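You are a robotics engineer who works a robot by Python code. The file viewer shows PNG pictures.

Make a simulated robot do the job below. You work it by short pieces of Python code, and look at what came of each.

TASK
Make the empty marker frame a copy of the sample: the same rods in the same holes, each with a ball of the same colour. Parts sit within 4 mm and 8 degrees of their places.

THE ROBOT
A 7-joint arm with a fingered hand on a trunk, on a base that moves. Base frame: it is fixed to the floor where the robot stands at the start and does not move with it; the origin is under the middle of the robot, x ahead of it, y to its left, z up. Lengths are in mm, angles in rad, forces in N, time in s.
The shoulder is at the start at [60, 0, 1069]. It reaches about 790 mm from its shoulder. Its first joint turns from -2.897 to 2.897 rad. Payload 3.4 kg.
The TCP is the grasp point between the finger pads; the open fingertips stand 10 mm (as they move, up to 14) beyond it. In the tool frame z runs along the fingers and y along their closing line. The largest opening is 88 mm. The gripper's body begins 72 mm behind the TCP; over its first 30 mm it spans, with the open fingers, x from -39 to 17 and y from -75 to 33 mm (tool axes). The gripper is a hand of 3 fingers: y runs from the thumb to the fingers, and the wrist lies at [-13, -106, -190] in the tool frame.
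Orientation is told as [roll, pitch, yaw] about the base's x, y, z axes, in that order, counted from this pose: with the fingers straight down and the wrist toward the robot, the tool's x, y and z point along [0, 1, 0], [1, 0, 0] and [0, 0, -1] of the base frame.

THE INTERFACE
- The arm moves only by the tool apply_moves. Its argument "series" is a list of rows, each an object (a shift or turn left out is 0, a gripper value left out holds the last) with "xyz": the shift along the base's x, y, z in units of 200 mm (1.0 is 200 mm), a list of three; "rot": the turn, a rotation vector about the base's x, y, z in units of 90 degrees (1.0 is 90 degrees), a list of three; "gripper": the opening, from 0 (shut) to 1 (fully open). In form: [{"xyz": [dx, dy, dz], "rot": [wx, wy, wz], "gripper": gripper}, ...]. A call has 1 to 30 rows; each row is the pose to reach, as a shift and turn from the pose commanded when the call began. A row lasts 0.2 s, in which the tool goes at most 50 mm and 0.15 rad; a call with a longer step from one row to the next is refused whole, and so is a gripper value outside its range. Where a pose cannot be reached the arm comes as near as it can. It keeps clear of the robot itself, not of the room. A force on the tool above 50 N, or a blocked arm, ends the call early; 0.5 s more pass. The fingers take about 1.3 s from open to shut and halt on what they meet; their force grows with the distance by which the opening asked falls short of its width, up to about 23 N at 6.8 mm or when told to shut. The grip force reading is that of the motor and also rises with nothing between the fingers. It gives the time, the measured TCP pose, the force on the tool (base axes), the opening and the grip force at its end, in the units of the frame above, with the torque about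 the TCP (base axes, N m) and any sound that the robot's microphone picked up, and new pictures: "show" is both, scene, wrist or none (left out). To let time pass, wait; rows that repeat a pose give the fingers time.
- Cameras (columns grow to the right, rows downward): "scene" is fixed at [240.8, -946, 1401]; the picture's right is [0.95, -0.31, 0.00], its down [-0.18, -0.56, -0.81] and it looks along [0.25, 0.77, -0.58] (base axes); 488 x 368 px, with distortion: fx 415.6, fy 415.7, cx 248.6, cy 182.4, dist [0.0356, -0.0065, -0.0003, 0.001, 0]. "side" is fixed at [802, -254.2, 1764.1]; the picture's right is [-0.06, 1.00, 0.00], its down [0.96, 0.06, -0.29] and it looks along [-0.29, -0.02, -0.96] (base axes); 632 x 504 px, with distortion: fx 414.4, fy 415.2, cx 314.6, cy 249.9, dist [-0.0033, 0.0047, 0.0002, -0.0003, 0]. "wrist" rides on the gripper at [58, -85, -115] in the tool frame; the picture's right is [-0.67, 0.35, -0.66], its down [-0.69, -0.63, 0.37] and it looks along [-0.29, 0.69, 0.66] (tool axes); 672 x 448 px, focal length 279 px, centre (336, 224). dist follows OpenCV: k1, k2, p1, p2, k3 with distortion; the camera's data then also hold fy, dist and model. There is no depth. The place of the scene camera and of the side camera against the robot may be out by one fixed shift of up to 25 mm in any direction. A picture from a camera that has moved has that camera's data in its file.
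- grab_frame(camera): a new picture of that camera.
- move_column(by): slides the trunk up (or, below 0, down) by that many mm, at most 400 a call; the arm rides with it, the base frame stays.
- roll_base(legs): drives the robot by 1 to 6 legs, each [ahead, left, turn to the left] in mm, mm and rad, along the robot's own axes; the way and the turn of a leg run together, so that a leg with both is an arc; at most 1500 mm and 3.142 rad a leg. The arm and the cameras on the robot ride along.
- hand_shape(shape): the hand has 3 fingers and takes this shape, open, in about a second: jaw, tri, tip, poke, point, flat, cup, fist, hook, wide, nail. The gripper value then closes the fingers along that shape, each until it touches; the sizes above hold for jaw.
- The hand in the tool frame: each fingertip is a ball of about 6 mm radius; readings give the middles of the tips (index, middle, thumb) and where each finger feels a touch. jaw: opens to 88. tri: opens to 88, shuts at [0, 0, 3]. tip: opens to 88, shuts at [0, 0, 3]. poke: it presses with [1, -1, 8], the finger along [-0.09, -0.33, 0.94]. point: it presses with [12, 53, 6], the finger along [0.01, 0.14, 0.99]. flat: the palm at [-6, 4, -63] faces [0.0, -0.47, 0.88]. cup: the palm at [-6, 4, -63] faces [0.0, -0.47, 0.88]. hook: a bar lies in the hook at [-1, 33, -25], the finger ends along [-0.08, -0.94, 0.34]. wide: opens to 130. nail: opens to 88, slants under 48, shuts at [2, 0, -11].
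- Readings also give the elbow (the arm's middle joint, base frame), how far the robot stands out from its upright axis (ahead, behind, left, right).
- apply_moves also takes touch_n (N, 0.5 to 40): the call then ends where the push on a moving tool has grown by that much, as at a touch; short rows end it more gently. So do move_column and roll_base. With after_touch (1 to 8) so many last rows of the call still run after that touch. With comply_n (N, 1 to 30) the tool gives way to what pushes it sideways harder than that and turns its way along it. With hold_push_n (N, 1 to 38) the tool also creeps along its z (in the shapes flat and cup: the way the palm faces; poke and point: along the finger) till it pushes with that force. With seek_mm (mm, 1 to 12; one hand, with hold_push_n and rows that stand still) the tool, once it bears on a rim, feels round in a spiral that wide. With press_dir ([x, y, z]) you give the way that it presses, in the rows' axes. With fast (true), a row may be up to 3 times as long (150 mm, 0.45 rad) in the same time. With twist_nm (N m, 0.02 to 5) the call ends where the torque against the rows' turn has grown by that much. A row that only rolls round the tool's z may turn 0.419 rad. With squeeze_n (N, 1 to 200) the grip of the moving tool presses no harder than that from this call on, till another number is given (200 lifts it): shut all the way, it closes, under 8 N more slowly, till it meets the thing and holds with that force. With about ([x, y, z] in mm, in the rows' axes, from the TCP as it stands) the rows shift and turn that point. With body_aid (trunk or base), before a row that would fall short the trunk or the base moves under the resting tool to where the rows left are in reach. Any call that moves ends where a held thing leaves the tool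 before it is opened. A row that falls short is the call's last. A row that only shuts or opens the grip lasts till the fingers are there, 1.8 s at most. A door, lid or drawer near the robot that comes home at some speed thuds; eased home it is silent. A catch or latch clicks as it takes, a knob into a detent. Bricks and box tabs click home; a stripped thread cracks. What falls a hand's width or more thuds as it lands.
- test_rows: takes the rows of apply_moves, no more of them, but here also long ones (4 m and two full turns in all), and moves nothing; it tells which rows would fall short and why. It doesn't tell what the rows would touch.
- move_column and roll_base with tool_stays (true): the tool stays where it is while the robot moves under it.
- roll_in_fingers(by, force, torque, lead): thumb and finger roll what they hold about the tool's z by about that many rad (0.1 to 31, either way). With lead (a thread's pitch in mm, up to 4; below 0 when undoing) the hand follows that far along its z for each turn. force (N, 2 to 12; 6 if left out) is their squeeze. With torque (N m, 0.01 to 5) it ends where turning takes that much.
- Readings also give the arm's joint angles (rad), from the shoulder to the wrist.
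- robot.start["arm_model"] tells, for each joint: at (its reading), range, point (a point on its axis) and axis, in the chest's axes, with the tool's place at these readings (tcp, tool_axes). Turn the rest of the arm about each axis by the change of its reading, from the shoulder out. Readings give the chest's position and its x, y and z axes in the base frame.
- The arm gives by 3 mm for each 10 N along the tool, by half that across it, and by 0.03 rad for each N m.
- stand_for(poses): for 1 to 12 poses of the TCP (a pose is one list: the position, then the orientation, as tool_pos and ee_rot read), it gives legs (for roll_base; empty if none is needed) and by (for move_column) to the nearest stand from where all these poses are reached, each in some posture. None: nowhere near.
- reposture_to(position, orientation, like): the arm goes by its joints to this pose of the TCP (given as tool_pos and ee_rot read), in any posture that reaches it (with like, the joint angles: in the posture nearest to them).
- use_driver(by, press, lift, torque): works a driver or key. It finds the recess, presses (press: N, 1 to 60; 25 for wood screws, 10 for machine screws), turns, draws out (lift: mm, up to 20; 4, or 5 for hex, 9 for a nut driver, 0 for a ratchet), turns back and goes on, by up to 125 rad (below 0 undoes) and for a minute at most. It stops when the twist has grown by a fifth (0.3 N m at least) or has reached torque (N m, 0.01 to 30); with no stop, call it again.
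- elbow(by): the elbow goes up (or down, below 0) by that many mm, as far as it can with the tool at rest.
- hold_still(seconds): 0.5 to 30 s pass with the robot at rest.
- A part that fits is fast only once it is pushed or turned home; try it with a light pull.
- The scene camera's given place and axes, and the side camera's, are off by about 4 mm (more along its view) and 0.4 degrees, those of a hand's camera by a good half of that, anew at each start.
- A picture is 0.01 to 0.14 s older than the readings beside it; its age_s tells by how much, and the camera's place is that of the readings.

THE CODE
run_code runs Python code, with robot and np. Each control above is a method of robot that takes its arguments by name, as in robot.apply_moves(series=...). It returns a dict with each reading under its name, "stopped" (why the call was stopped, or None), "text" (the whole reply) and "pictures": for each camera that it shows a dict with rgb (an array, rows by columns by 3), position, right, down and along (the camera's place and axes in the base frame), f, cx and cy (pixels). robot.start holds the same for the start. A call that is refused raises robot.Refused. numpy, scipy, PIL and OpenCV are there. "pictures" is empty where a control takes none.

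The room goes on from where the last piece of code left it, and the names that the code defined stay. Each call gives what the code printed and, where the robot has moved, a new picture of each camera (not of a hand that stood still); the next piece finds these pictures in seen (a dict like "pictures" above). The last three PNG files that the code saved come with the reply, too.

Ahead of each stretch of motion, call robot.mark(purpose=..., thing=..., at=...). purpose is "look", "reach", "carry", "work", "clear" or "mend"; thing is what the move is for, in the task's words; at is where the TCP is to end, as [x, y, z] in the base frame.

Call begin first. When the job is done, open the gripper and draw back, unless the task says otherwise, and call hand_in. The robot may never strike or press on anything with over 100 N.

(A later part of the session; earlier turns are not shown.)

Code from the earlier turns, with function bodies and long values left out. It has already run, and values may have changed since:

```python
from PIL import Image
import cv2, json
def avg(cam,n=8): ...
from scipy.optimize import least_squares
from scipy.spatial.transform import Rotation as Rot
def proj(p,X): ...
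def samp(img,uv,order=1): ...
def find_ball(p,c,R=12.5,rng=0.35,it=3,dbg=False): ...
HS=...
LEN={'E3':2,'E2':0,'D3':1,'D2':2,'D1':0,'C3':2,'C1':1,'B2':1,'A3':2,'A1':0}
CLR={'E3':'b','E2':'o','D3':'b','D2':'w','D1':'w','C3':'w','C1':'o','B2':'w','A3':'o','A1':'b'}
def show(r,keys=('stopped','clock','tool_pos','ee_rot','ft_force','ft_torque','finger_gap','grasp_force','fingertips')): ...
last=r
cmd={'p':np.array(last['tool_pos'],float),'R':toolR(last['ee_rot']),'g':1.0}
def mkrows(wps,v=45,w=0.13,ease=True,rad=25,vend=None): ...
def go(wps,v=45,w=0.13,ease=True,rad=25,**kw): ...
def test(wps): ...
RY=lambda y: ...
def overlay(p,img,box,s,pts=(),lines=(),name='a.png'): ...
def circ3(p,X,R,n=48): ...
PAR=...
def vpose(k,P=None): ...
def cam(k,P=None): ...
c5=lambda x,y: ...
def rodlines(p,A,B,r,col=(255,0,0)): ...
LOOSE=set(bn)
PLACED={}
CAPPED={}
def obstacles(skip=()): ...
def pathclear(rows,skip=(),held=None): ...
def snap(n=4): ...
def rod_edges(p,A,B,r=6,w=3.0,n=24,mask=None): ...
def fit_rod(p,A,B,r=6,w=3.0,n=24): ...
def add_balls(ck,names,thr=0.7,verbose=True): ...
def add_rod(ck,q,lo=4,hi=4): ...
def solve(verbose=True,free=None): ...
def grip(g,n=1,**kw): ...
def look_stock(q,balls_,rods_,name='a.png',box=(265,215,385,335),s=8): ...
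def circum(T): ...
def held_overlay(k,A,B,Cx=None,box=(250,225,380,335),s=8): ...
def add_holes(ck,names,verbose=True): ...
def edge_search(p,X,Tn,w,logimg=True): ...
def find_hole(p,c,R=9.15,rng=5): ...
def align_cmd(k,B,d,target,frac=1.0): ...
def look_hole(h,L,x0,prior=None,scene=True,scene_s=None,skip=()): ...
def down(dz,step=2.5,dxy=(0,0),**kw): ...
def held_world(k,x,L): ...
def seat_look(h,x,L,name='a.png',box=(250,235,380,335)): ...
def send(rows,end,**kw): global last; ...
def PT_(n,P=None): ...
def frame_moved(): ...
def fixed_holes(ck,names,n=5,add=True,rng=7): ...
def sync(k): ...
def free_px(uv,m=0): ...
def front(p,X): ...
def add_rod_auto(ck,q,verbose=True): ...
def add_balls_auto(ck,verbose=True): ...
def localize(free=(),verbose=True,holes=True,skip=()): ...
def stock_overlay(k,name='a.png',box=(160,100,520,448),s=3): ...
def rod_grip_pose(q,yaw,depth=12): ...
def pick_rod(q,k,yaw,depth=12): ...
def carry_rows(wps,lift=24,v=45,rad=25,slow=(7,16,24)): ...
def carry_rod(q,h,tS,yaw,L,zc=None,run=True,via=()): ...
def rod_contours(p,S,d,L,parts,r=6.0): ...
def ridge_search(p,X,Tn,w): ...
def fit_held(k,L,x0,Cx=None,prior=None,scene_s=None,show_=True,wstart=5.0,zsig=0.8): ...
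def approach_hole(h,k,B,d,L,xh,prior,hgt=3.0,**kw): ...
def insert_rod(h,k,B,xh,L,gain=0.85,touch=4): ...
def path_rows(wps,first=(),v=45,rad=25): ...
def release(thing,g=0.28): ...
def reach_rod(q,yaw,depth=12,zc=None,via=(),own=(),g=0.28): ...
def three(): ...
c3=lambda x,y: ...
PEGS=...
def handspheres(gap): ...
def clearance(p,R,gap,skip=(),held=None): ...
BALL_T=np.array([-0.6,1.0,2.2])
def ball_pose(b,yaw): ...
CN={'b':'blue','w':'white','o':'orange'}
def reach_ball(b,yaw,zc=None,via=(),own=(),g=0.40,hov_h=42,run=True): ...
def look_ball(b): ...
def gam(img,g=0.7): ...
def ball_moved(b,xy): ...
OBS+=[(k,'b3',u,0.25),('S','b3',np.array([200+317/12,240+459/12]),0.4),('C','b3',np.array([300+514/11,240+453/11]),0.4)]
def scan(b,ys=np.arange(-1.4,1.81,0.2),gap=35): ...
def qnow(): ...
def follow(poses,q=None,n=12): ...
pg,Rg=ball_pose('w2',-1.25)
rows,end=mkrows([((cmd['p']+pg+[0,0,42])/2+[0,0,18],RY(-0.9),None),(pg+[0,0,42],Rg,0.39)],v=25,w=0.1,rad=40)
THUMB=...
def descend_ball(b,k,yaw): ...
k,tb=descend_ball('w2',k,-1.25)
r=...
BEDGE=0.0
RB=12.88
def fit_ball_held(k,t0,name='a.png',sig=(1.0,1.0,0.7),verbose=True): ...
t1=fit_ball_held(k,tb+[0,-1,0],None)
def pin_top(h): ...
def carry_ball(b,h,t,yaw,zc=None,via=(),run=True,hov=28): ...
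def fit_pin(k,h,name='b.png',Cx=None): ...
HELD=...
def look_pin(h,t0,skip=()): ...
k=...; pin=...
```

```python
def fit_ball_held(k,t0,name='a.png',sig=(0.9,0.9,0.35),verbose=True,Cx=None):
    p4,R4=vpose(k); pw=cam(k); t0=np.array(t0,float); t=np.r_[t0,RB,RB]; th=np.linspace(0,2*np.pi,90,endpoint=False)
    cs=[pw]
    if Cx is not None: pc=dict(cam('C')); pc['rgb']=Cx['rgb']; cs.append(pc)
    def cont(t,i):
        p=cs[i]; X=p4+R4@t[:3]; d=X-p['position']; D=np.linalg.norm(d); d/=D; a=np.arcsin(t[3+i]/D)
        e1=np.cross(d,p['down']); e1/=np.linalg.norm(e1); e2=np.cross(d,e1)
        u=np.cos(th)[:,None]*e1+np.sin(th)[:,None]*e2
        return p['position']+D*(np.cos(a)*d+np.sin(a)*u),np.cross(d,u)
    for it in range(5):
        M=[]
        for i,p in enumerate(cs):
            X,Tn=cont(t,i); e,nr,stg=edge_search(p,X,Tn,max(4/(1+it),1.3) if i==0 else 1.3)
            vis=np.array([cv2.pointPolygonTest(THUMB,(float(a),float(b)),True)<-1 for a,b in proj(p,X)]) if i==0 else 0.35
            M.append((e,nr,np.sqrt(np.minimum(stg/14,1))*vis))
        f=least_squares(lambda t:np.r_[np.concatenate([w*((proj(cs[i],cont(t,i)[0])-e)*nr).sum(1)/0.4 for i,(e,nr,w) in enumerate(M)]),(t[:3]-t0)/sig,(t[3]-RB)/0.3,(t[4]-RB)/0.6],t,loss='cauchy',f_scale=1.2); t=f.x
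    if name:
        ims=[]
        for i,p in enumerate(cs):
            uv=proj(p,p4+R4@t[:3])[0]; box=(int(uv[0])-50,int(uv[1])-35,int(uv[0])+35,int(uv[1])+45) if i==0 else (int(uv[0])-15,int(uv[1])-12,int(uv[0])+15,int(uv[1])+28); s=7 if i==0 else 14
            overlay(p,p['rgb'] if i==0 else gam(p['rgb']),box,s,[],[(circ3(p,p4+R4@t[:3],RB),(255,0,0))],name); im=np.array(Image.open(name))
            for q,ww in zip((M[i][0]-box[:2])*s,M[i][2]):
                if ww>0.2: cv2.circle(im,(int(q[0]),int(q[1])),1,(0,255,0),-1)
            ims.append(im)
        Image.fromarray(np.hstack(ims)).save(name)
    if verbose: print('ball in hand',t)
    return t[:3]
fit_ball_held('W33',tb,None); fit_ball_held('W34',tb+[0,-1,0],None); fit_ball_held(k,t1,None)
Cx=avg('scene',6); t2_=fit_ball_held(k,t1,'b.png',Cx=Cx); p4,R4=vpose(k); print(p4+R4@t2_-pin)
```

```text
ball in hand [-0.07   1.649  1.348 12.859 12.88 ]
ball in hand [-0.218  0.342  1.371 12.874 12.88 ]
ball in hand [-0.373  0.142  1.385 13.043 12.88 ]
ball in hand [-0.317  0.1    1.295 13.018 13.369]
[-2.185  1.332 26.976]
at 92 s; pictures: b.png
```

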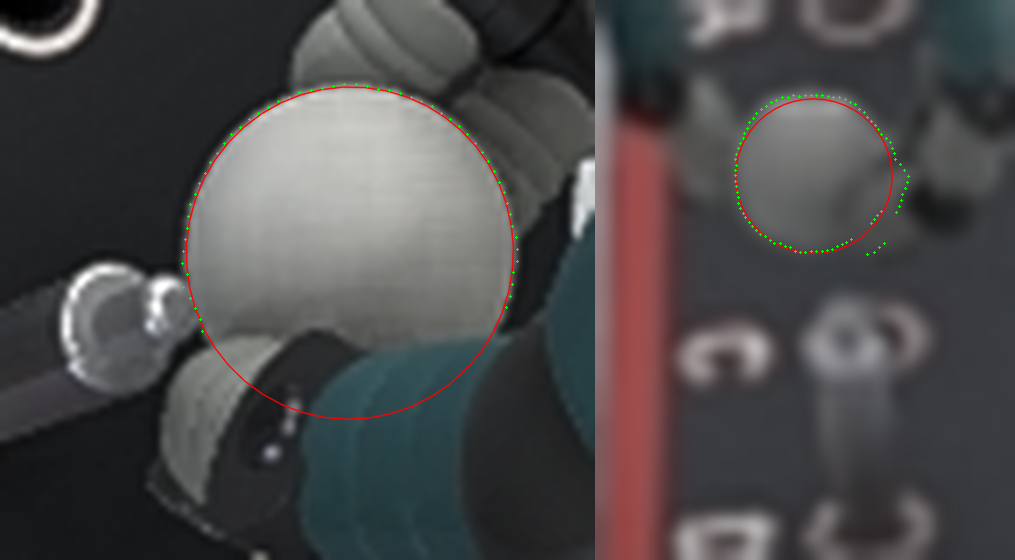

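```python
def approach_pin(h,k,t,pin,hgt=15.0):
    sync(k); pn=pin+[0,0,hgt]-cmd['R']@t; r=go([(pn,None,None)],v=8); show(r)
    k=snap(); add_holes(k,[q for q in HS if q not in PLACED],False); add_balls_auto(k,False); solve(False,free=['v'+k])
    t=fit_ball_held(k,t,'b.png'); p4,R4=vpose(k); e=p4+R4@t-pin; print(k,'ball - pin',e,'off',p4-cmd['p']); return k,t,e
def seat_ball(h,k,t,pin,e,gain=0.85,touch=3,over=1.0):
    sync(k); dz=e[2]-3.8+over; dxy=-e[:2]*gain; gap=max(e[2]-12.1,0.5)
    zs=[gap*0.3,gap*0.8]+list(np.linspace(gap+1.2,dz,6))
    rows=[{'xyz':[float(dxy[0]/200),float(dxy[1]/200),float(-z/200)]} for z in zs]
    robot.mark(purpose='work',thing=CN[CLR[h]]+' ball onto the rod in '+h,at=[float(v) for v in cmd['p']+[dxy[0],dxy[1],-dz]])
    r=send(rows,(cmd['p']+[dxy[0],dxy[1],-dz],cmd['R'],cmd['g']),touch_n=touch); show(r); print(r.get('touch'),r['text'].split('\n')[-1])
    return check_ball(h,t,pin)
def check_ball(h,t,pin):
    k=snap(); add_holes(k,[q for q in HS if q not in PLACED],False); add_balls_auto(k,False); solve(False,free=['v'+k])
    t=fit_ball_held(k,t,'a.png',sig=(0.9,0.9,0.9),Cx=avg('scene',4)); p4,R4=vpose(k); e=p4+R4@t-pin; print(k,'ball - pin',e,'(seated: 0,0,3.8) off',p4-cmd['p']); return k,t,e
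k,t2_,e=approach_pin('D1',k,t2_,pin)
if np.hypot(*e[:2])<1.5: k,t3,e=seat_ball('D1',k,t2_,pin,e)
```

```text
stopped: None | clock: 93.3 | tool_pos: [337.5, -159.4, 841.6] | ee_rot: [0.001, -0.004, -0.504] | ft_force: [0.8, -0.3, -0.4] | ft_torque: [-0.01, -0.01, 0.03] | finger_gap: 20.0 | grasp_force: 5.1 | fingertips: [[5.1, 15.1, 3.0], [-8.9, 14.9, 2.6], [0.4, -18.1, 1.8]]
rms 0.54
ball in hand [-0.437 -0.163  1.288 13.128 12.88 ]
W36 ball - pin [ 0.587 -1.223 15.4  ] off [ 0.876 -1.244  0.394]
stopped: None | clock: 95.6 | tool_pos: [337.4, -158.5, 829.3] | ee_rot: [0.003, -0.004, -0.503] | ft_force: [-1.3, 0.0, 0.5] | ft_torque: [0.0, -0.02, 0.03] | finger_gap: 20.0 | grasp_force: 4.7 | fingertips: [[5.1, 15.1, 3.0], [-8.9, 14.9, 2.6], [0.4, -18.1, 1.8]]
[[4.2, 10.8, 1.9], [-7.5, 9.5, 1.6], [-0.5, -14.2, 3.2]] chest axes: [[1.0, 0.0012, 0.0007], [-0.0012, 1.0, -0.0011], [-0.0007, 0.0011, 1.0]]
rms 0.541
ball in hand [-0.633  0.227  1.441 13.094 14.115]
W37 ball - pin [0.097 0.151 2.807] (seated: 0,0,3.8) off [-0.239  0.693  0.159]
at 96 s; pictures: scene, wrist, side, b.png, a.png
```

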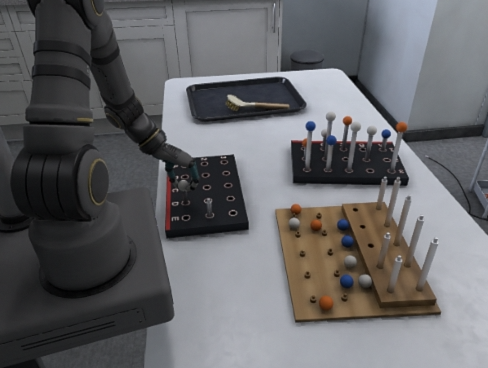

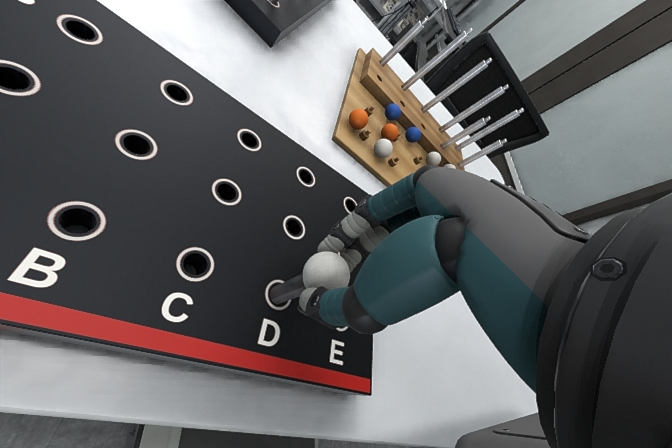

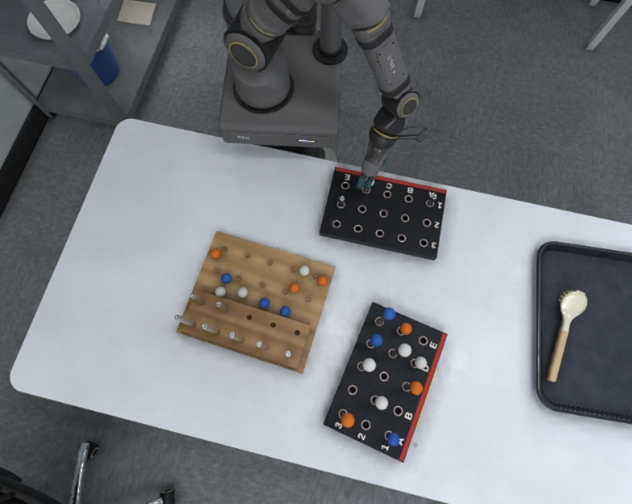

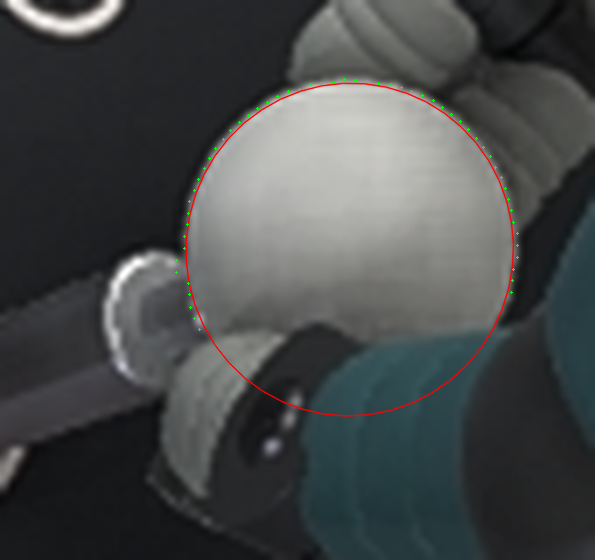

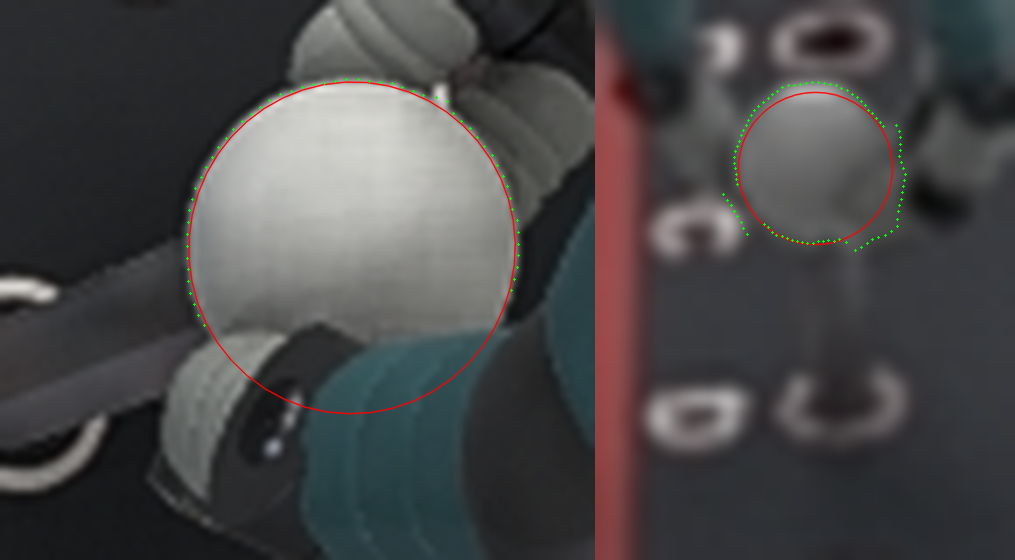

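```python
r=down(4.5,0.9,touch_n=6); show(r); print(r.get('touch'),r['text'].split('\n')[-1])
k,t3,e=check_ball('D1',t3,pin)
```

```text
stopped: None | clock: 97.1 | tool_pos: [337.7, -157.2, 824.0] | ee_rot: [0.001, -0.004, -0.504] | ft_force: [-0.6, -0.1, -0.1] | ft_torque: [0.03, 0.01, 0.0] | finger_gap: 18.6 | grasp_force: 5.3 | fingertips: [[5.5, 12.4, 3.1], [-8.9, 14.9, 2.6], [0.0, -15.3, 1.9]]
[[3.5, 9.0, 1.2], [-7.6, 10.1, 0.2], [-0.4, -10.9, 0.3]] chest axes: [[1.0, 0.0012, 0.0007], [-0.0012, 1.0, -0.0012], [-0.0007, 0.0012, 1.0]]
rms 0.564
ball in hand [-1.194  0.255 -1.302 13.163 15.25 ]
W38 ball - pin [ 0.086 -0.262  0.82 ] (seated: 0,0,3.8) off [ 0.007  0.789 -0.07 ]
at 97 s; pictures: scene, wrist, side, a.png
```

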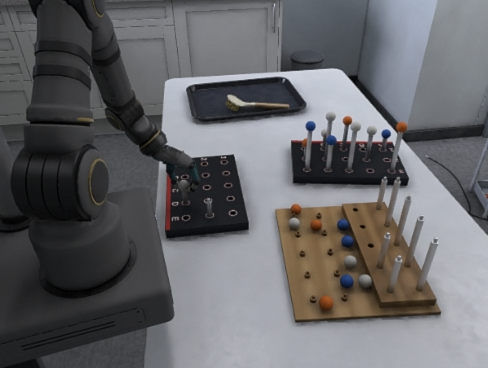

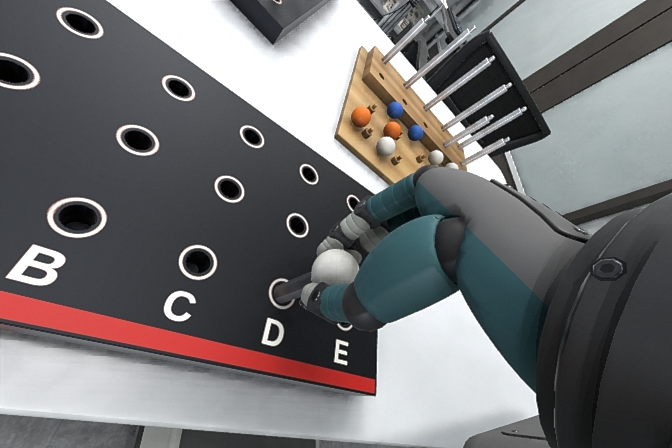

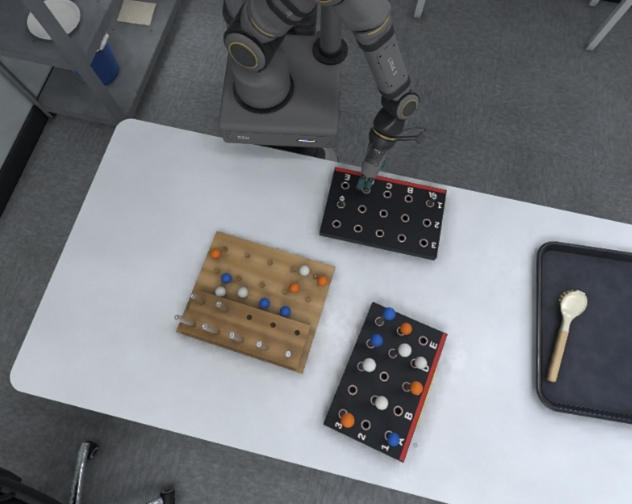

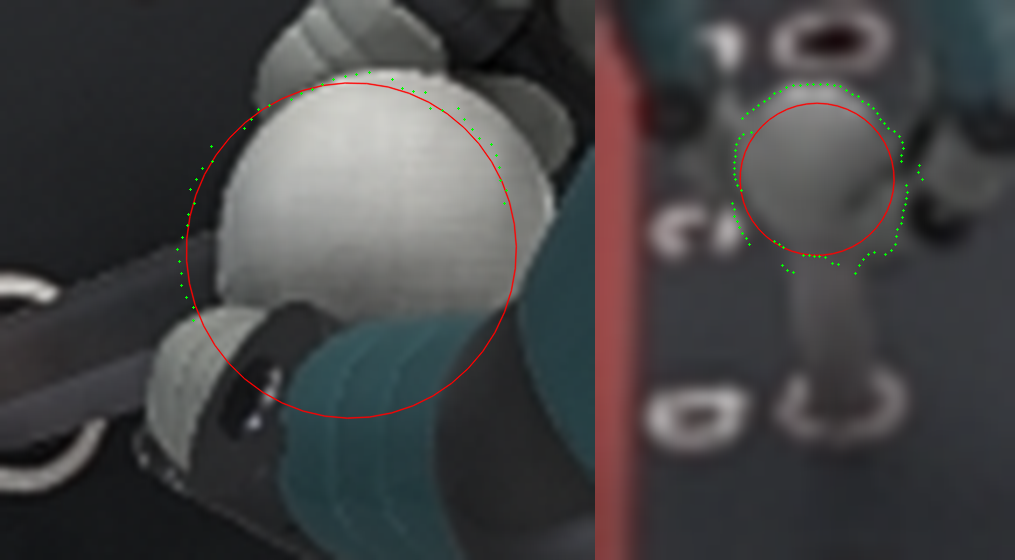

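```python
CAPPED['D1']='w2'
release('white ball on the rod in D1',0.40)
def ball_on_rod(h,k=None,name='a.png',cams_=('S','C')):
    X=PT_('h'+h)+[0,0,51.8+40*LEN[h]]; obs=[]
    ps=[]
    for ck in cams_:
        p=dict(cam(ck)); p['rgb']=avg({'S':'side','C':'scene'}[ck],5)['rgb']; ps.append(p)
    if k: ps.append(cam(k))
    for p in ps:
        u,a,inl=find_ball(p,X,R=12.9,rng=0.25); print(np.round(u-proj(p,X)[0],2),round(np.sin(a)*np.linalg.norm(X-p['position']),2),round(inl,2),end=' | '); obs.append((p,u))
    return obs
k=snap(); add_holes(k,[q for q in HS if q not in PLACED],False); add_balls_auto(k,False); solve(False,free=['v'+k]); p4,R4=vpose(k)
t0=R4.T@(pin+[0,0,3.8]-p4); t=fit_ball_held(k,t0,'a.png',sig=(0.4,0.4,3)); print('ball above frame top',p4+R4@t-PT_('hD1'),'sample',PAR['gs'][2]-PAR['g'][2])
```

```text
stopped: None | clock: 98.5 | tool_pos: [337.7, -157.3, 824.0] | ee_rot: [0.001, -0.004, -0.504] | ft_force: [0.1, -0.2, -0.1] | ft_torque: [0.04, -0.01, 0.01] | finger_gap: 34.4 | grasp_force: 0.1 | fingertips: [[4.9, 23.3, 2.9], [-9.4, 23.0, 3.4], [0.2, -23.7, 2.2]]
rms 0.562
ball in hand [-0.984 -0.194 -3.35  13.044 12.88 ]
ball above frame top [ 0.177 -0.106 50.788] sample 51.83068727484806
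at 99 s; pictures: scene, wrist, side, a.png
```

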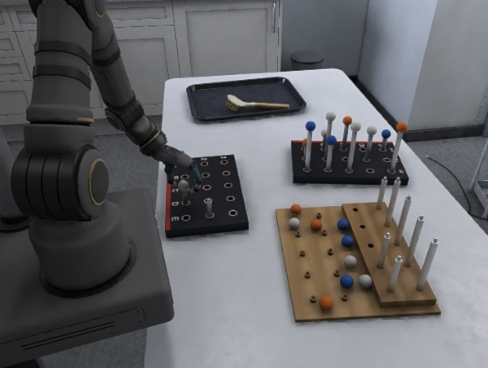

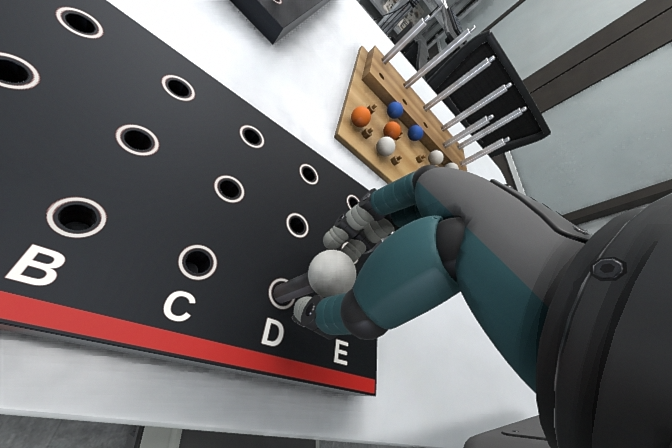

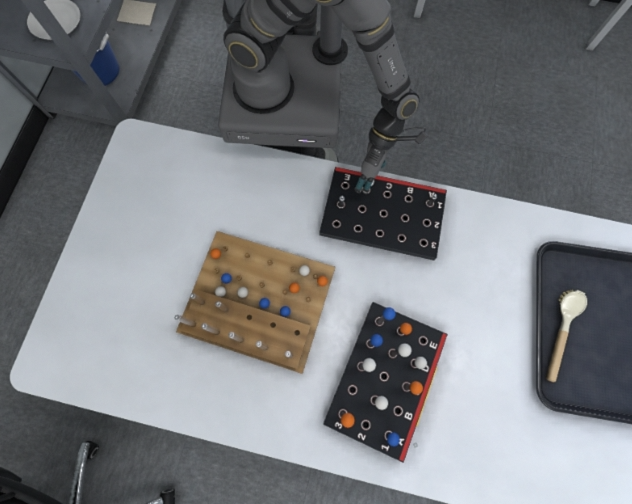

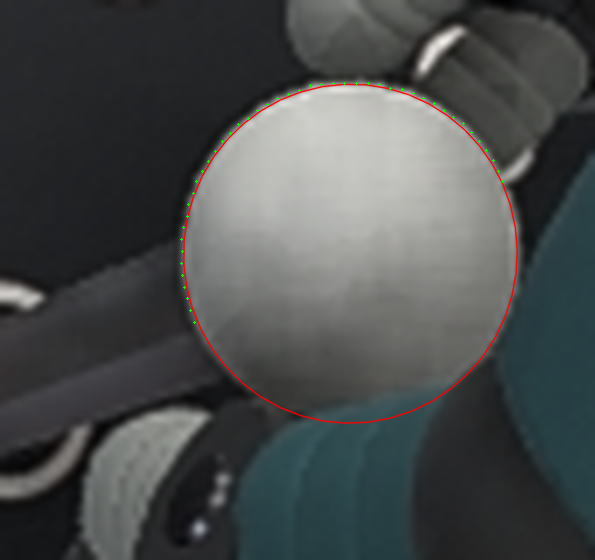

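```python
SEAT=2.9
BALL_T=np.array([-0.4,0.1,2.6])
sync(k)
k=reach_ball('o1',-0.55,own=['D1'],zc=886)
print(last['joint angles'])
```

```text
10 [(29.3, 'o1'), (31.1, 'E2'), (42.8, 'p0'), (44.2, 'w1')] every row is in reach
stopped: None | clock: 101.0 | tool_pos: [585.3, -260.2, 816.2] | ee_rot: [-0.002, 0.004, -0.546] | ft_force: [-0.2, -0.3, -0.6] | ft_torque: [-0.02, 0.0, 0.0] | finger_gap: 34.7 | grasp_force: 0.1 | fingertips: [[4.9, 23.3, 2.9], [-9.2, 24.0, 2.7], [0.2, -23.7, 2.2]]
o3 [-1.8 -0.6] | f2 [-0.8 -0.7  0.1] [24, 24] True | f3 [-0.6 -0.7  0.2] [24, 24] True | f1 [-0.8 -1.  -0.1] [22, 24] True | f4 [-0.7 -0.8  0.1] [10, 24] False | rms 0.46
W40 off [ 0.49 -0.33  1.02] [-0.001  0.005  0.002] d [-0.489 -0.514  1.047]
target [-0.38  -0.342] 12.902507814376595 0.8611111111111112
ball in tool [-0.23  -0.346 45.622]
[-0.703, 0.744, -0.182, 1.785, -0.984, 0.55, 1.974]
at 101 s; pictures: scene, wrist, side, b.png
```

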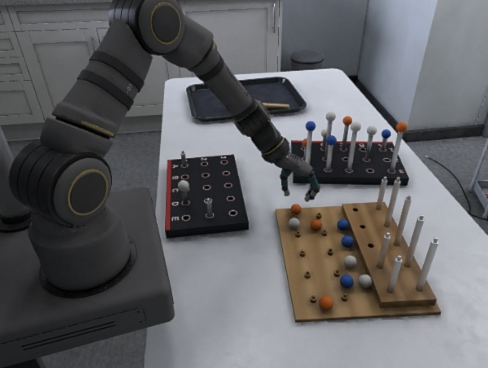

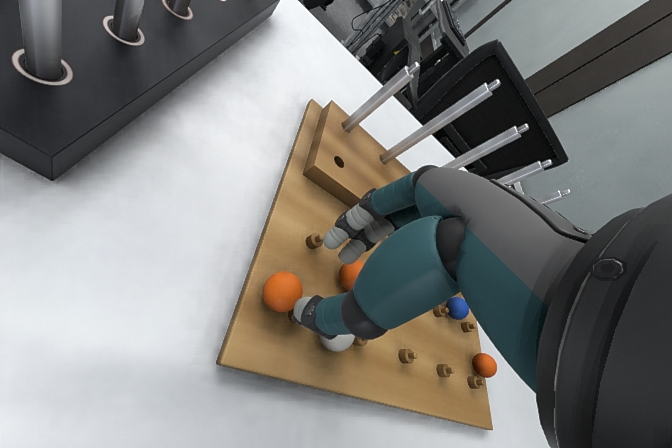

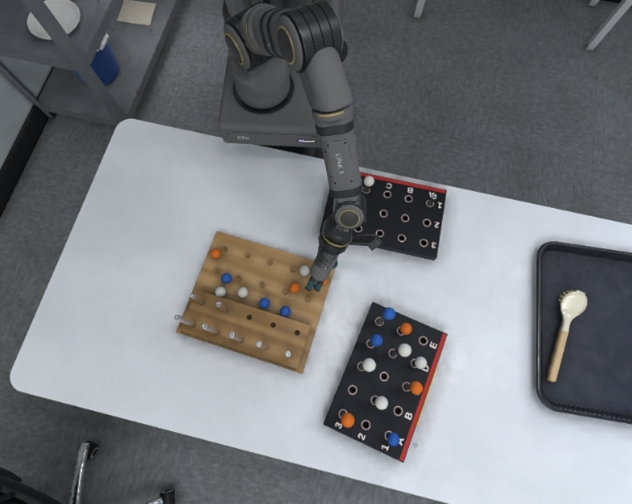

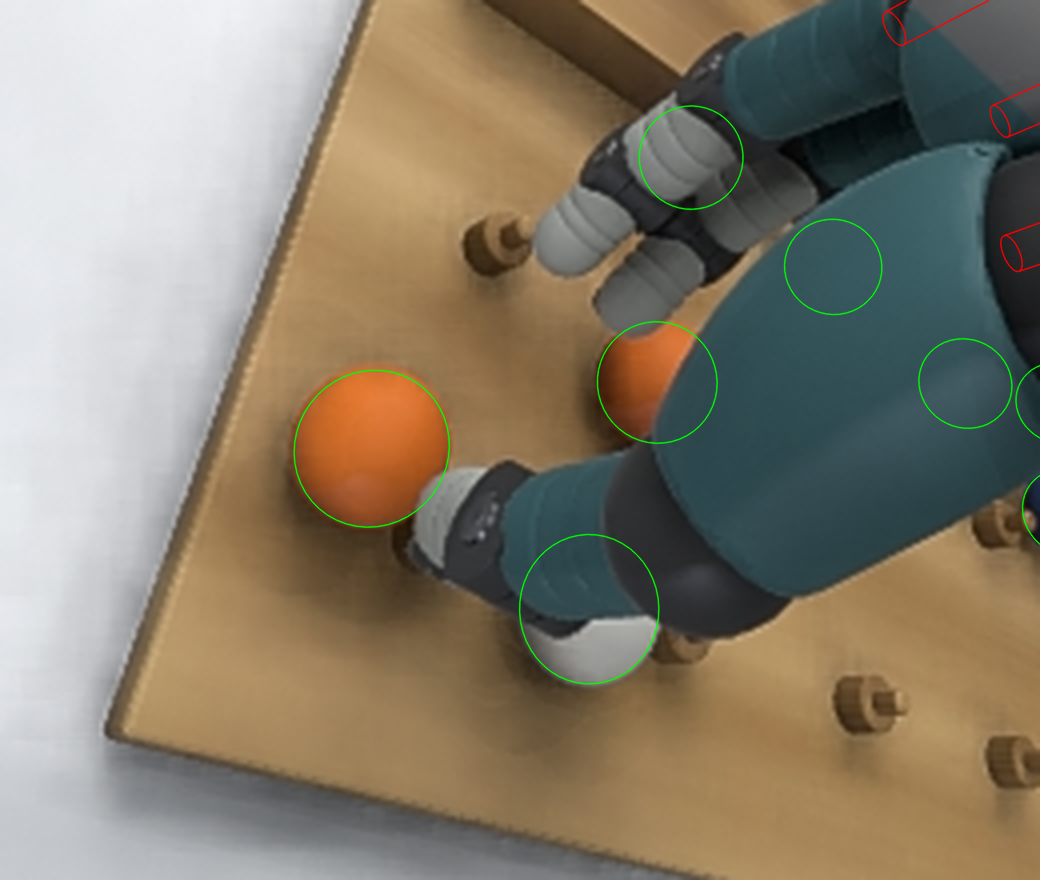

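```python
def add_target(k,b):
    if not any(ob[0]==k and ob[1]==b for ob in OBS):
        p=cam(k); X=PT_(b); u,a,inl=find_ball(p,X,R=12.9,rng=0.25); Rr=np.sin(a)*np.linalg.norm(X-p['position']); du=u-proj(p,X)[0]; print('target',du,round(Rr,2),round(inl,2))
        if inl>0.7 and abs(Rr-12.9)<0.5 and np.abs(du).max()<3: OBS.append((k,b,u,0.25)); solve(False,free=['v'+k,'b']); return True
        return False
    return True
def look_ball(b):
    global BALL_OK
    k=localize(free=['b'],holes=False); BALL_OK=add_target(k,b)
    p4,R4=vpose(k); print('ball in tool',R4.T@(PT_(b)-p4),BALL_OK); stock_overlay(k,'b.png',box=(190,180,450,400),s=3); return k
def pick_ball(b,k,yaw,tol=1.7):
    sync(k); pg,Rg=ball_pose(b,yaw); r=go([(pg,Rg,None)],v=18,w=0.05); show(r)
    k=localize(verbose=False,holes=False); p4,R4=vpose(k); tb=R4.T@(PT_(b)-p4); tb=fit_ball_held(k,tb,None); print('ball in tool',tb)
    if np.abs(tb-BALL_T).max()>tol: print('NOT CLOSED'); return k,tb,False
    r=grip(0.0,squeeze_n=5); show(r); print(r.get('touch')); LOOSE.discard(b)
    k=localize(verbose=False,holes=False); t1=fit_ball_held(k,tb,'c.png'); return k,t1,three()
def look_pin(h,t0,skip=()):
    k=snap(); add_holes(k,[q for q in HS if q not in PLACED and q not in skip],False); add_balls_auto(k,False); solve(False,free=['v'+k])
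    t=fit_ball_held(k,t0,None); pin=fit_pin(k,h,'a.png'); p4,R4=vpose(k); print(k,'n',sum(ob[0]==k for ob in OBS),'ball - pin',p4+R4@t-pin,'off',p4-cmd['p'],Rot.from_matrix(R4@cmd['R'].T).as_rotvec()); return k,t,pin
add_target(k,'o1')
k,t1,ok=pick_ball('o1',k,-0.55)
if ok and carry_ball('o1','E2',t1,-0.55): k,t2_,pin=look_pin('E2',t1)
```

```text
target [-0.395 -0.346] 12.9 0.86
rms 0.461
stopped: None | clock: 102.4 | tool_pos: [585.4, -260.0, 773.7] | ee_rot: [0.008, -0.003, -0.547] | ft_force: [0.2, -0.5, -0.3] | ft_torque: [0.03, 0.02, 0.01] | finger_gap: 34.7 | grasp_force: 0.0 | fingertips: [[4.9, 23.3, 2.9], [-9.2, 24.0, 2.7], [0.2, -23.7, 2.2]]
rms 0.692
W41 off [ 0.8   0.71 -0.43] [ 0.004 -0.005  0.003] d [ 0.465  0.477 -0.003]
ball in hand [-1.264 -0.503  2.192 12.926 12.88 ]
ball in tool [-1.264 -0.503  2.192]
stopped: None | clock: 103.7 | tool_pos: [585.0, -260.2, 773.2] | ee_rot: [0.008, -0.003, -0.547] | ft_force: [0.2, -0.1, -0.7] | ft_torque: [-0.04, 0.0, -0.01] | finger_gap: 19.7 | grasp_force: 5.4 | fingertips: [[5.0, 15.6, 2.8], [-10.2, 14.6, 1.9], [-0.1, -16.1, 1.0]]
[[4.4, 12.3, 2.8], [-7.3, 10.8, 3.4], [0.4, -13.9, 3.3]]
rms 0.69
W42 off [ 0.33  0.49 -0.89] [ 0.005 -0.005  0.003] d [ 0.4    0.455 -0.002]
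ball in hand [-1.099  0.631  2.121 13.035 12.88 ]
10 [(3.0, 'p0'), (13.0, 'E2'), (19.2, 'p5'), (24.8, 'o2')] [(3.0, 'p0'), (13.0, 'E2'), (19.2, 'p5'), (46.9, 'D1ball')] every row is in reach
NOT RUN every row is in reach
fingertips at the last pose, as now bent (base frame): [[397.0, -225.0, 851.0], [389.0, -238.0, 851.0], [367.0, -213.0, 852.0]]
at 104 s; pictures: scene, wrist, side, c.png
```

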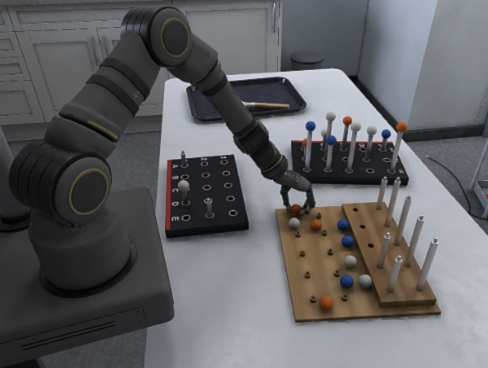

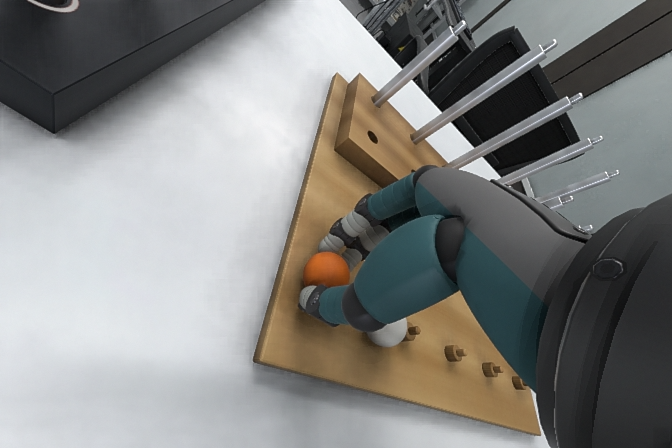

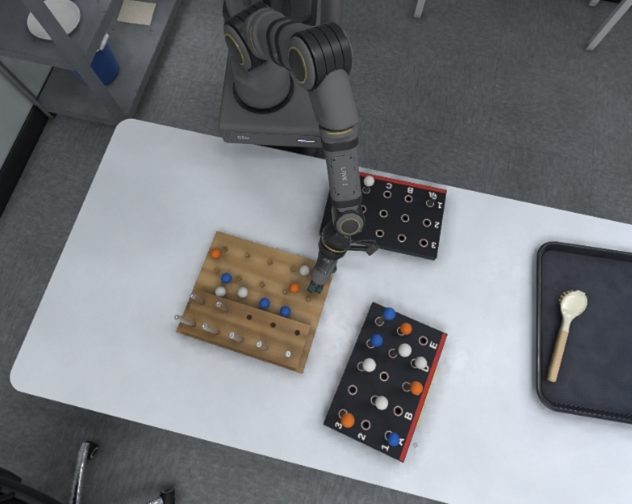

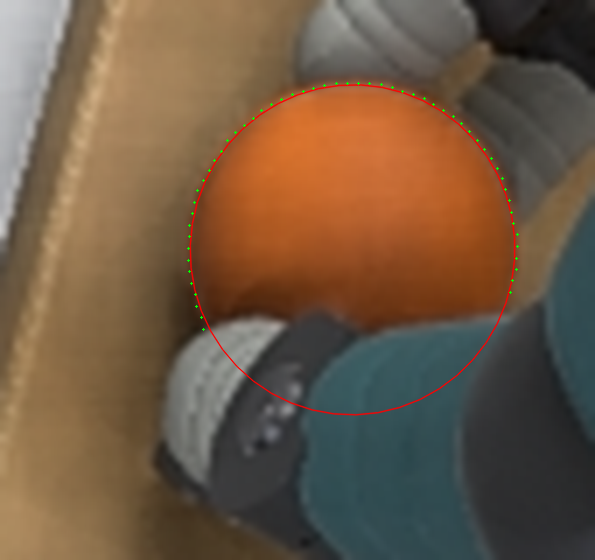

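```python
_obst=obstacles
def obstacles(skip=()): return [o_ for o_ in _obst(skip) if o_[0] not in skip]
BALL_T=np.array([-0.5,0.4,2.6])
def seat_ball(h,k,t,pin,e,gain=0.85,touch=3,over=0.8):
    sync(k); dz=e[2]-SEAT+over; dxy=-e[:2]*gain; gap=max(e[2]-12.1,0.5)
    zs=[gap*0.3,gap*0.8]+list(np.linspace(gap+1.2,dz,6))
    rows=[{'xyz':[float(dxy[0]/200),float(dxy[1]/200),float(-z/200)]} for z in zs]
    robot.mark(purpose='work',thing=CN[CLR[h]]+' ball onto the rod in '+h,at=[float(v) for v in cmd['p']+[dxy[0],dxy[1],-dz]])
    r=send(rows,(cmd['p']+[dxy[0],dxy[1],-dz],cmd['R'],cmd['g']),touch_n=touch); show(r); print(r.get('touch'))
    return check_ball(h,t,pin)
def check_ball(h,t,pin):
    k=snap(); add_holes(k,[q for q in HS if q not in PLACED],False); add_balls_auto(k,False); solve(False,free=['v'+k]); p4,R4=vpose(k)
    # search the start along the tool's z, since the ball may have slid in the fingers
    pw=cam(k); best=None
    for dz in np.arange(2,-10.1,-1.0):
        X=p4+R4@(t+[0,0,dz]); C=circ3(pw,X,RB,60); uv=proj(pw,C); c=proj(pw,X)[0]; u=(uv-c)/np.linalg.norm(uv-c,axis=1,keepdims=True)
        vis=np.array([cv2.pointPolygonTest(THUMB,(float(a),float(b)),True)<-1 for a,b in uv])
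        s=np.minimum(np.linalg.norm(samp(pw['rgb'],uv+u*0.9)-samp(pw['rgb'],uv-u*0.9),axis=1),50)[vis].mean()
        if best is None or s>best[0]: best=(s,dz)
    t=fit_ball_held(k,t+[0,0,best[1]],'a.png',sig=(0.5,0.5,1.5),Cx=avg('scene',4)); e=p4+R4@t-pin; print(k,'ball - pin',e,'(seated: 0,0,2.9) off',p4-cmd['p']); return k,t,e
if carry_ball('o1','E2',t1,-0.55):
    k,t2_,pin=look_pin('E2',t1); Image.open('a.png').save('c.png')
    k,t2_,e=approach_pin('E2',k,t2_,pin)
    if np.hypot(*e[:2])<1.8: k,t3,e=seat_ball('E2',k,t2_,pin,e)
```

```text
10 [(3.0, 'p0'), (13.0, 'E2'), (19.2, 'p5'), (24.8, 'o2')] [(13.0, 'E2'), (46.9, 'D1ball'), (56.8, 'D1'), (105.4, 'sE3')] every row is in reach
stopped: None | clock: 106.1 | tool_pos: [380.3, -222.1, 855.3] | ee_rot: [0.008, -0.005, -0.547] | ft_force: [0.4, -0.9, 0.3] | ft_torque: [-0.01, -0.02, 0.01] | finger_gap: 18.5 | grasp_force: 4.9 | fingertips: [[5.3, 14.8, 3.5], [-10.2, 14.6, 1.9], [-0.1, -16.1, 1.0]]
[[3.7, 11.9, 4.0], [-6.8, 11.5, 3.6], [-0.5, -12.8, 2.4]]
rms 0.582
ball in hand [-0.787  0.25   2.165 13.004 12.88 ]
pin offset [ 0.403 -0.21   0.216  0.045]
W43 n 11 ball - pin [-1.316  1.449 28.074] off [-0.733  0.714  0.123] [ 0.005 -0.007  0.003]
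stopped: None | clock: 107.2 | tool_pos: [382.8, -222.9, 842.7] | ee_rot: [0.008, -0.005, -0.547] | ft_force: [0.6, 0.4, -0.8] | ft_torque: [0.01, 0.01, 0.02] | finger_gap: 18.5 | grasp_force: 5.3 | fingertips: [[5.3, 14.8, 3.5], [-10.2, 14.6, 1.9], [-0.1, -16.1, 1.0]]
rms 0.605
ball in hand [-0.742  0.407  2.145 12.922 12.88 ]
W44 ball - pin [ 0.747 -0.365 14.904] off [ 0.591 -0.321 -0.117]
stopped: stopped in row 8: the force on the tool changed by as much as was asked; the commanded pose now lies on the row's line, as far along as the tool got | clock: 109.6 | tool_pos: [382.1, -223.2, 829.9] | ee_rot: [0.008, -0.005, -0.547] | ft_force: [-0.2, -0.2, 1.7] | ft_torque: [0.0, -0.03, 0.02] | finger_gap: 16.3 | grasp_force: 5.0 | fingertips: [[5.3, 14.8, 3.5], [-9.0, 14.9, 2.4], [-0.8, -18.2, 3.1]]
[[4.2, 10.6, 4.2], [-7.0, 10.8, 3.8], [-0.4, -12.5, 3.8]]
rms 0.599
ball in hand [-0.911 -0.388  1.959 12.939 13.289]
W45 ball - pin [-0.571 -0.126  3.314] (seated: 0,0,2.9) off [ 0.085 -0.341  0.476]
at 110 s; pictures: scene, wrist, side, c.png, b.png, a.png
```

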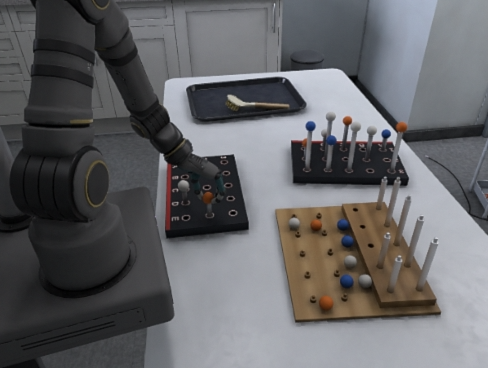

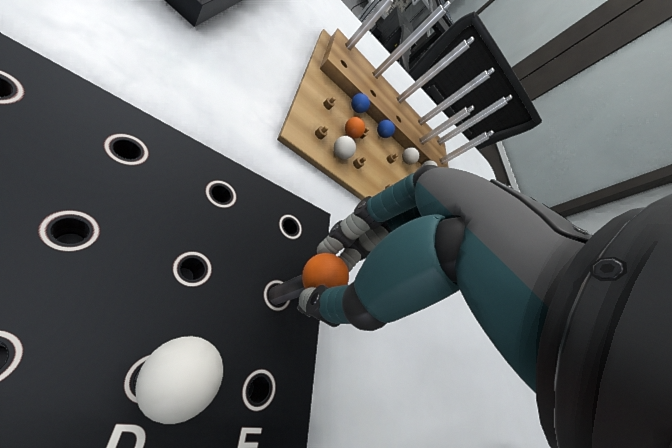

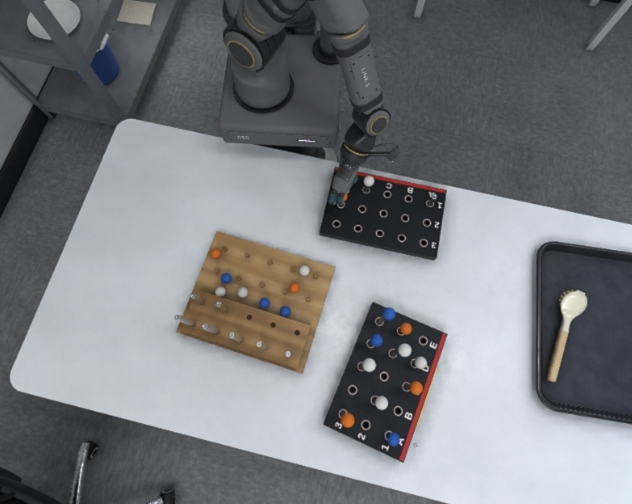

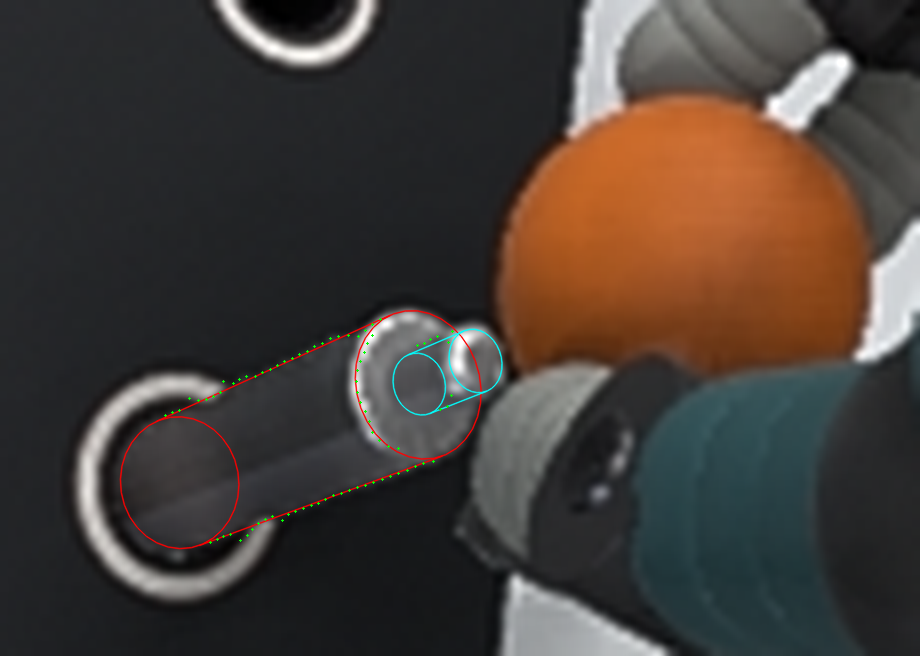

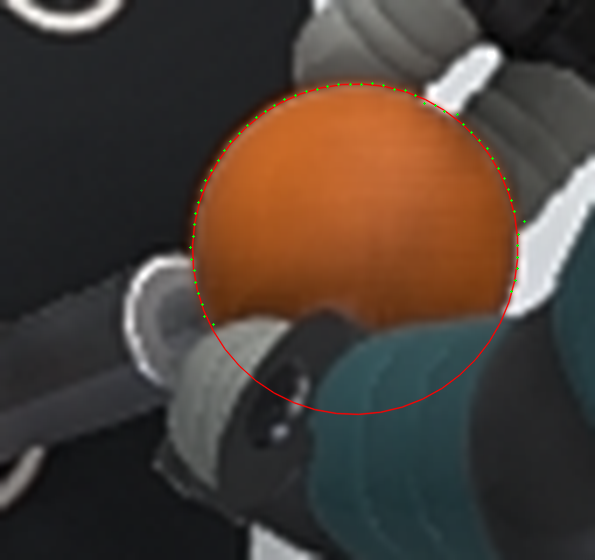

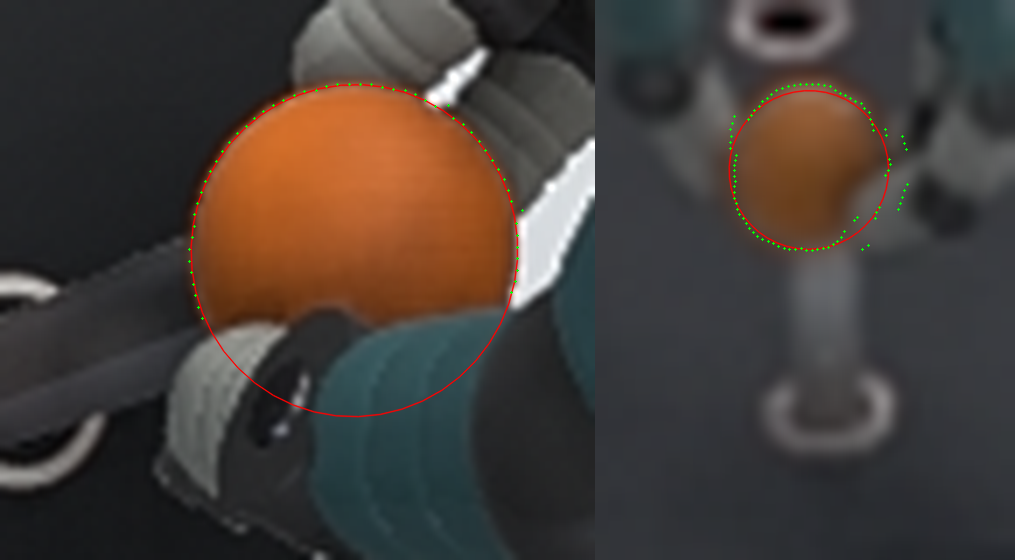

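```python
CAPPED['E2']='o1'
def release_ball(h,t,pin,g=0.39):
    release(CN[CLR[h]]+' ball on the rod in '+h,g)
    k=snap(); add_holes(k,[q for q in HS if q not in PLACED],False); add_balls_auto(k,False); solve(False,free=['v'+k]); p4,R4=vpose(k)
    t0=R4.T@(pin+[0,0,SEAT]-p4); t=fit_ball_held(k,t0,'a.png',sig=(0.4,0.4,3)); print('ball over hole',p4+R4@t-PT_('h'+h)-[0,0,40*LEN[h]]); sync(k); return k
k=release_ball('E2',t3,pin)
for b in ('b1','b2','w3','w4'): scan(b,np.arange(1.2,1.75,0.05),32)
p,R=ball_pose('b1',1.47)
for wp in ([(cmd['p']+[0,0,55],cmd['R']),(np.array([560,-270,885]),RY(0.4)),(p+[-15,0,75],R),(p,R),(p+[0,0,80],R),(np.array([520,-170,880]),RY(0.8)),(pin_top('A1')+[0,0,30],RY(0.3))],):
    follow(wp); test([(a,b,None) for a,b in wp])
```

```text
stopped: None | clock: 110.9 | tool_pos: [382.2, -223.6, 829.5] | ee_rot: [0.008, -0.005, -0.547] | ft_force: [0.9, -0.1, -0.1] | ft_torque: [-0.01, -0.02, -0.02] | finger_gap: 30.8 | grasp_force: 0.1 | fingertips: [[5.3, 22.7, 4.2], [-9.2, 22.3, 2.8], [-0.6, -23.6, 3.1]]
rms 0.589
ball in hand [-0.544 -0.516  1.727 12.968 12.88 ]
ball over hole [ 0.083 -0.454 51.128]
b1 1.20:-5bl 1.25:-3bl 1.30:-2bl 1.35:-0bl 1.40:1bl 1.45:3bl 1.50:4bl 1.55:3bl 1.60:1bl 1.65:0bl 1.70:-1bl
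b2 1.20:-1bl 1.25:0bl 1.30:2bl 1.35:2b1 1.40:2b1 1.45:1b1 1.50:1b1 1.55:1b1 1.60:1b1 1.65:2b1 1.70:2b1
w3 1.20:8bl 1.25:8b2 1.30:7b2 1.35:6b2 1.40:6b2 1.45:5n4 1.50:3n4 1.55:1n4 1.60:-1n4 1.65:-3n4 1.70:-5n4
w4 1.20:-7bl 1.25:-5bl 1.30:-4n5 1.35:-6n5 1.40:-8n5 1.45:-9n5 1.50:-11n5 1.55:-12n5 1.60:-14n5 1.65:-15n5 1.70:-16n5
[ 382. -223.  885.] [-1.08  0.22 -0.03  2.34 -0.93  0.84  2.34] err 0.0 min|q6| 0.74
[ 560 -270  885] [-0.24  0.38  0.09  2.11 -2.04 -0.03  1.95] err 0.001 min|q6| 0.03
[ 648. -346.  849.] [ 0.15  0.98  0.18  1.21 -2.54 -1.01  1.28] err 0.0 min|q6| 0.07
[ 663. -346.  774.] [ 0.13  1.23  0.17  1.   -2.55 -0.98  1.24] err 0.0 min|q6| 0.98
[ 663. -346.  854.] [ 0.14  1.03  0.16  1.09 -2.56 -1.07  1.32] err 0.0 min|q6| 0.99
[ 520 -170  880] [-0.27  0.45  0.27  2.04 -2.12 -0.09  1.82] err 0.0 min|q6| 0.09
[364.   7. 855.] [-1.06  0.67  0.24  1.78 -1.24  0.69  1.92] err 0.0 min|q6| 0.01
every row is in reach
fingertips at the last pose, as now bent (base frame): [[385.0, 20.0, 851.0], [389.0, 6.0, 852.0], [342.0, 1.0, 852.0]]
at 111 s; pictures: scene, wrist, side, a.png
```

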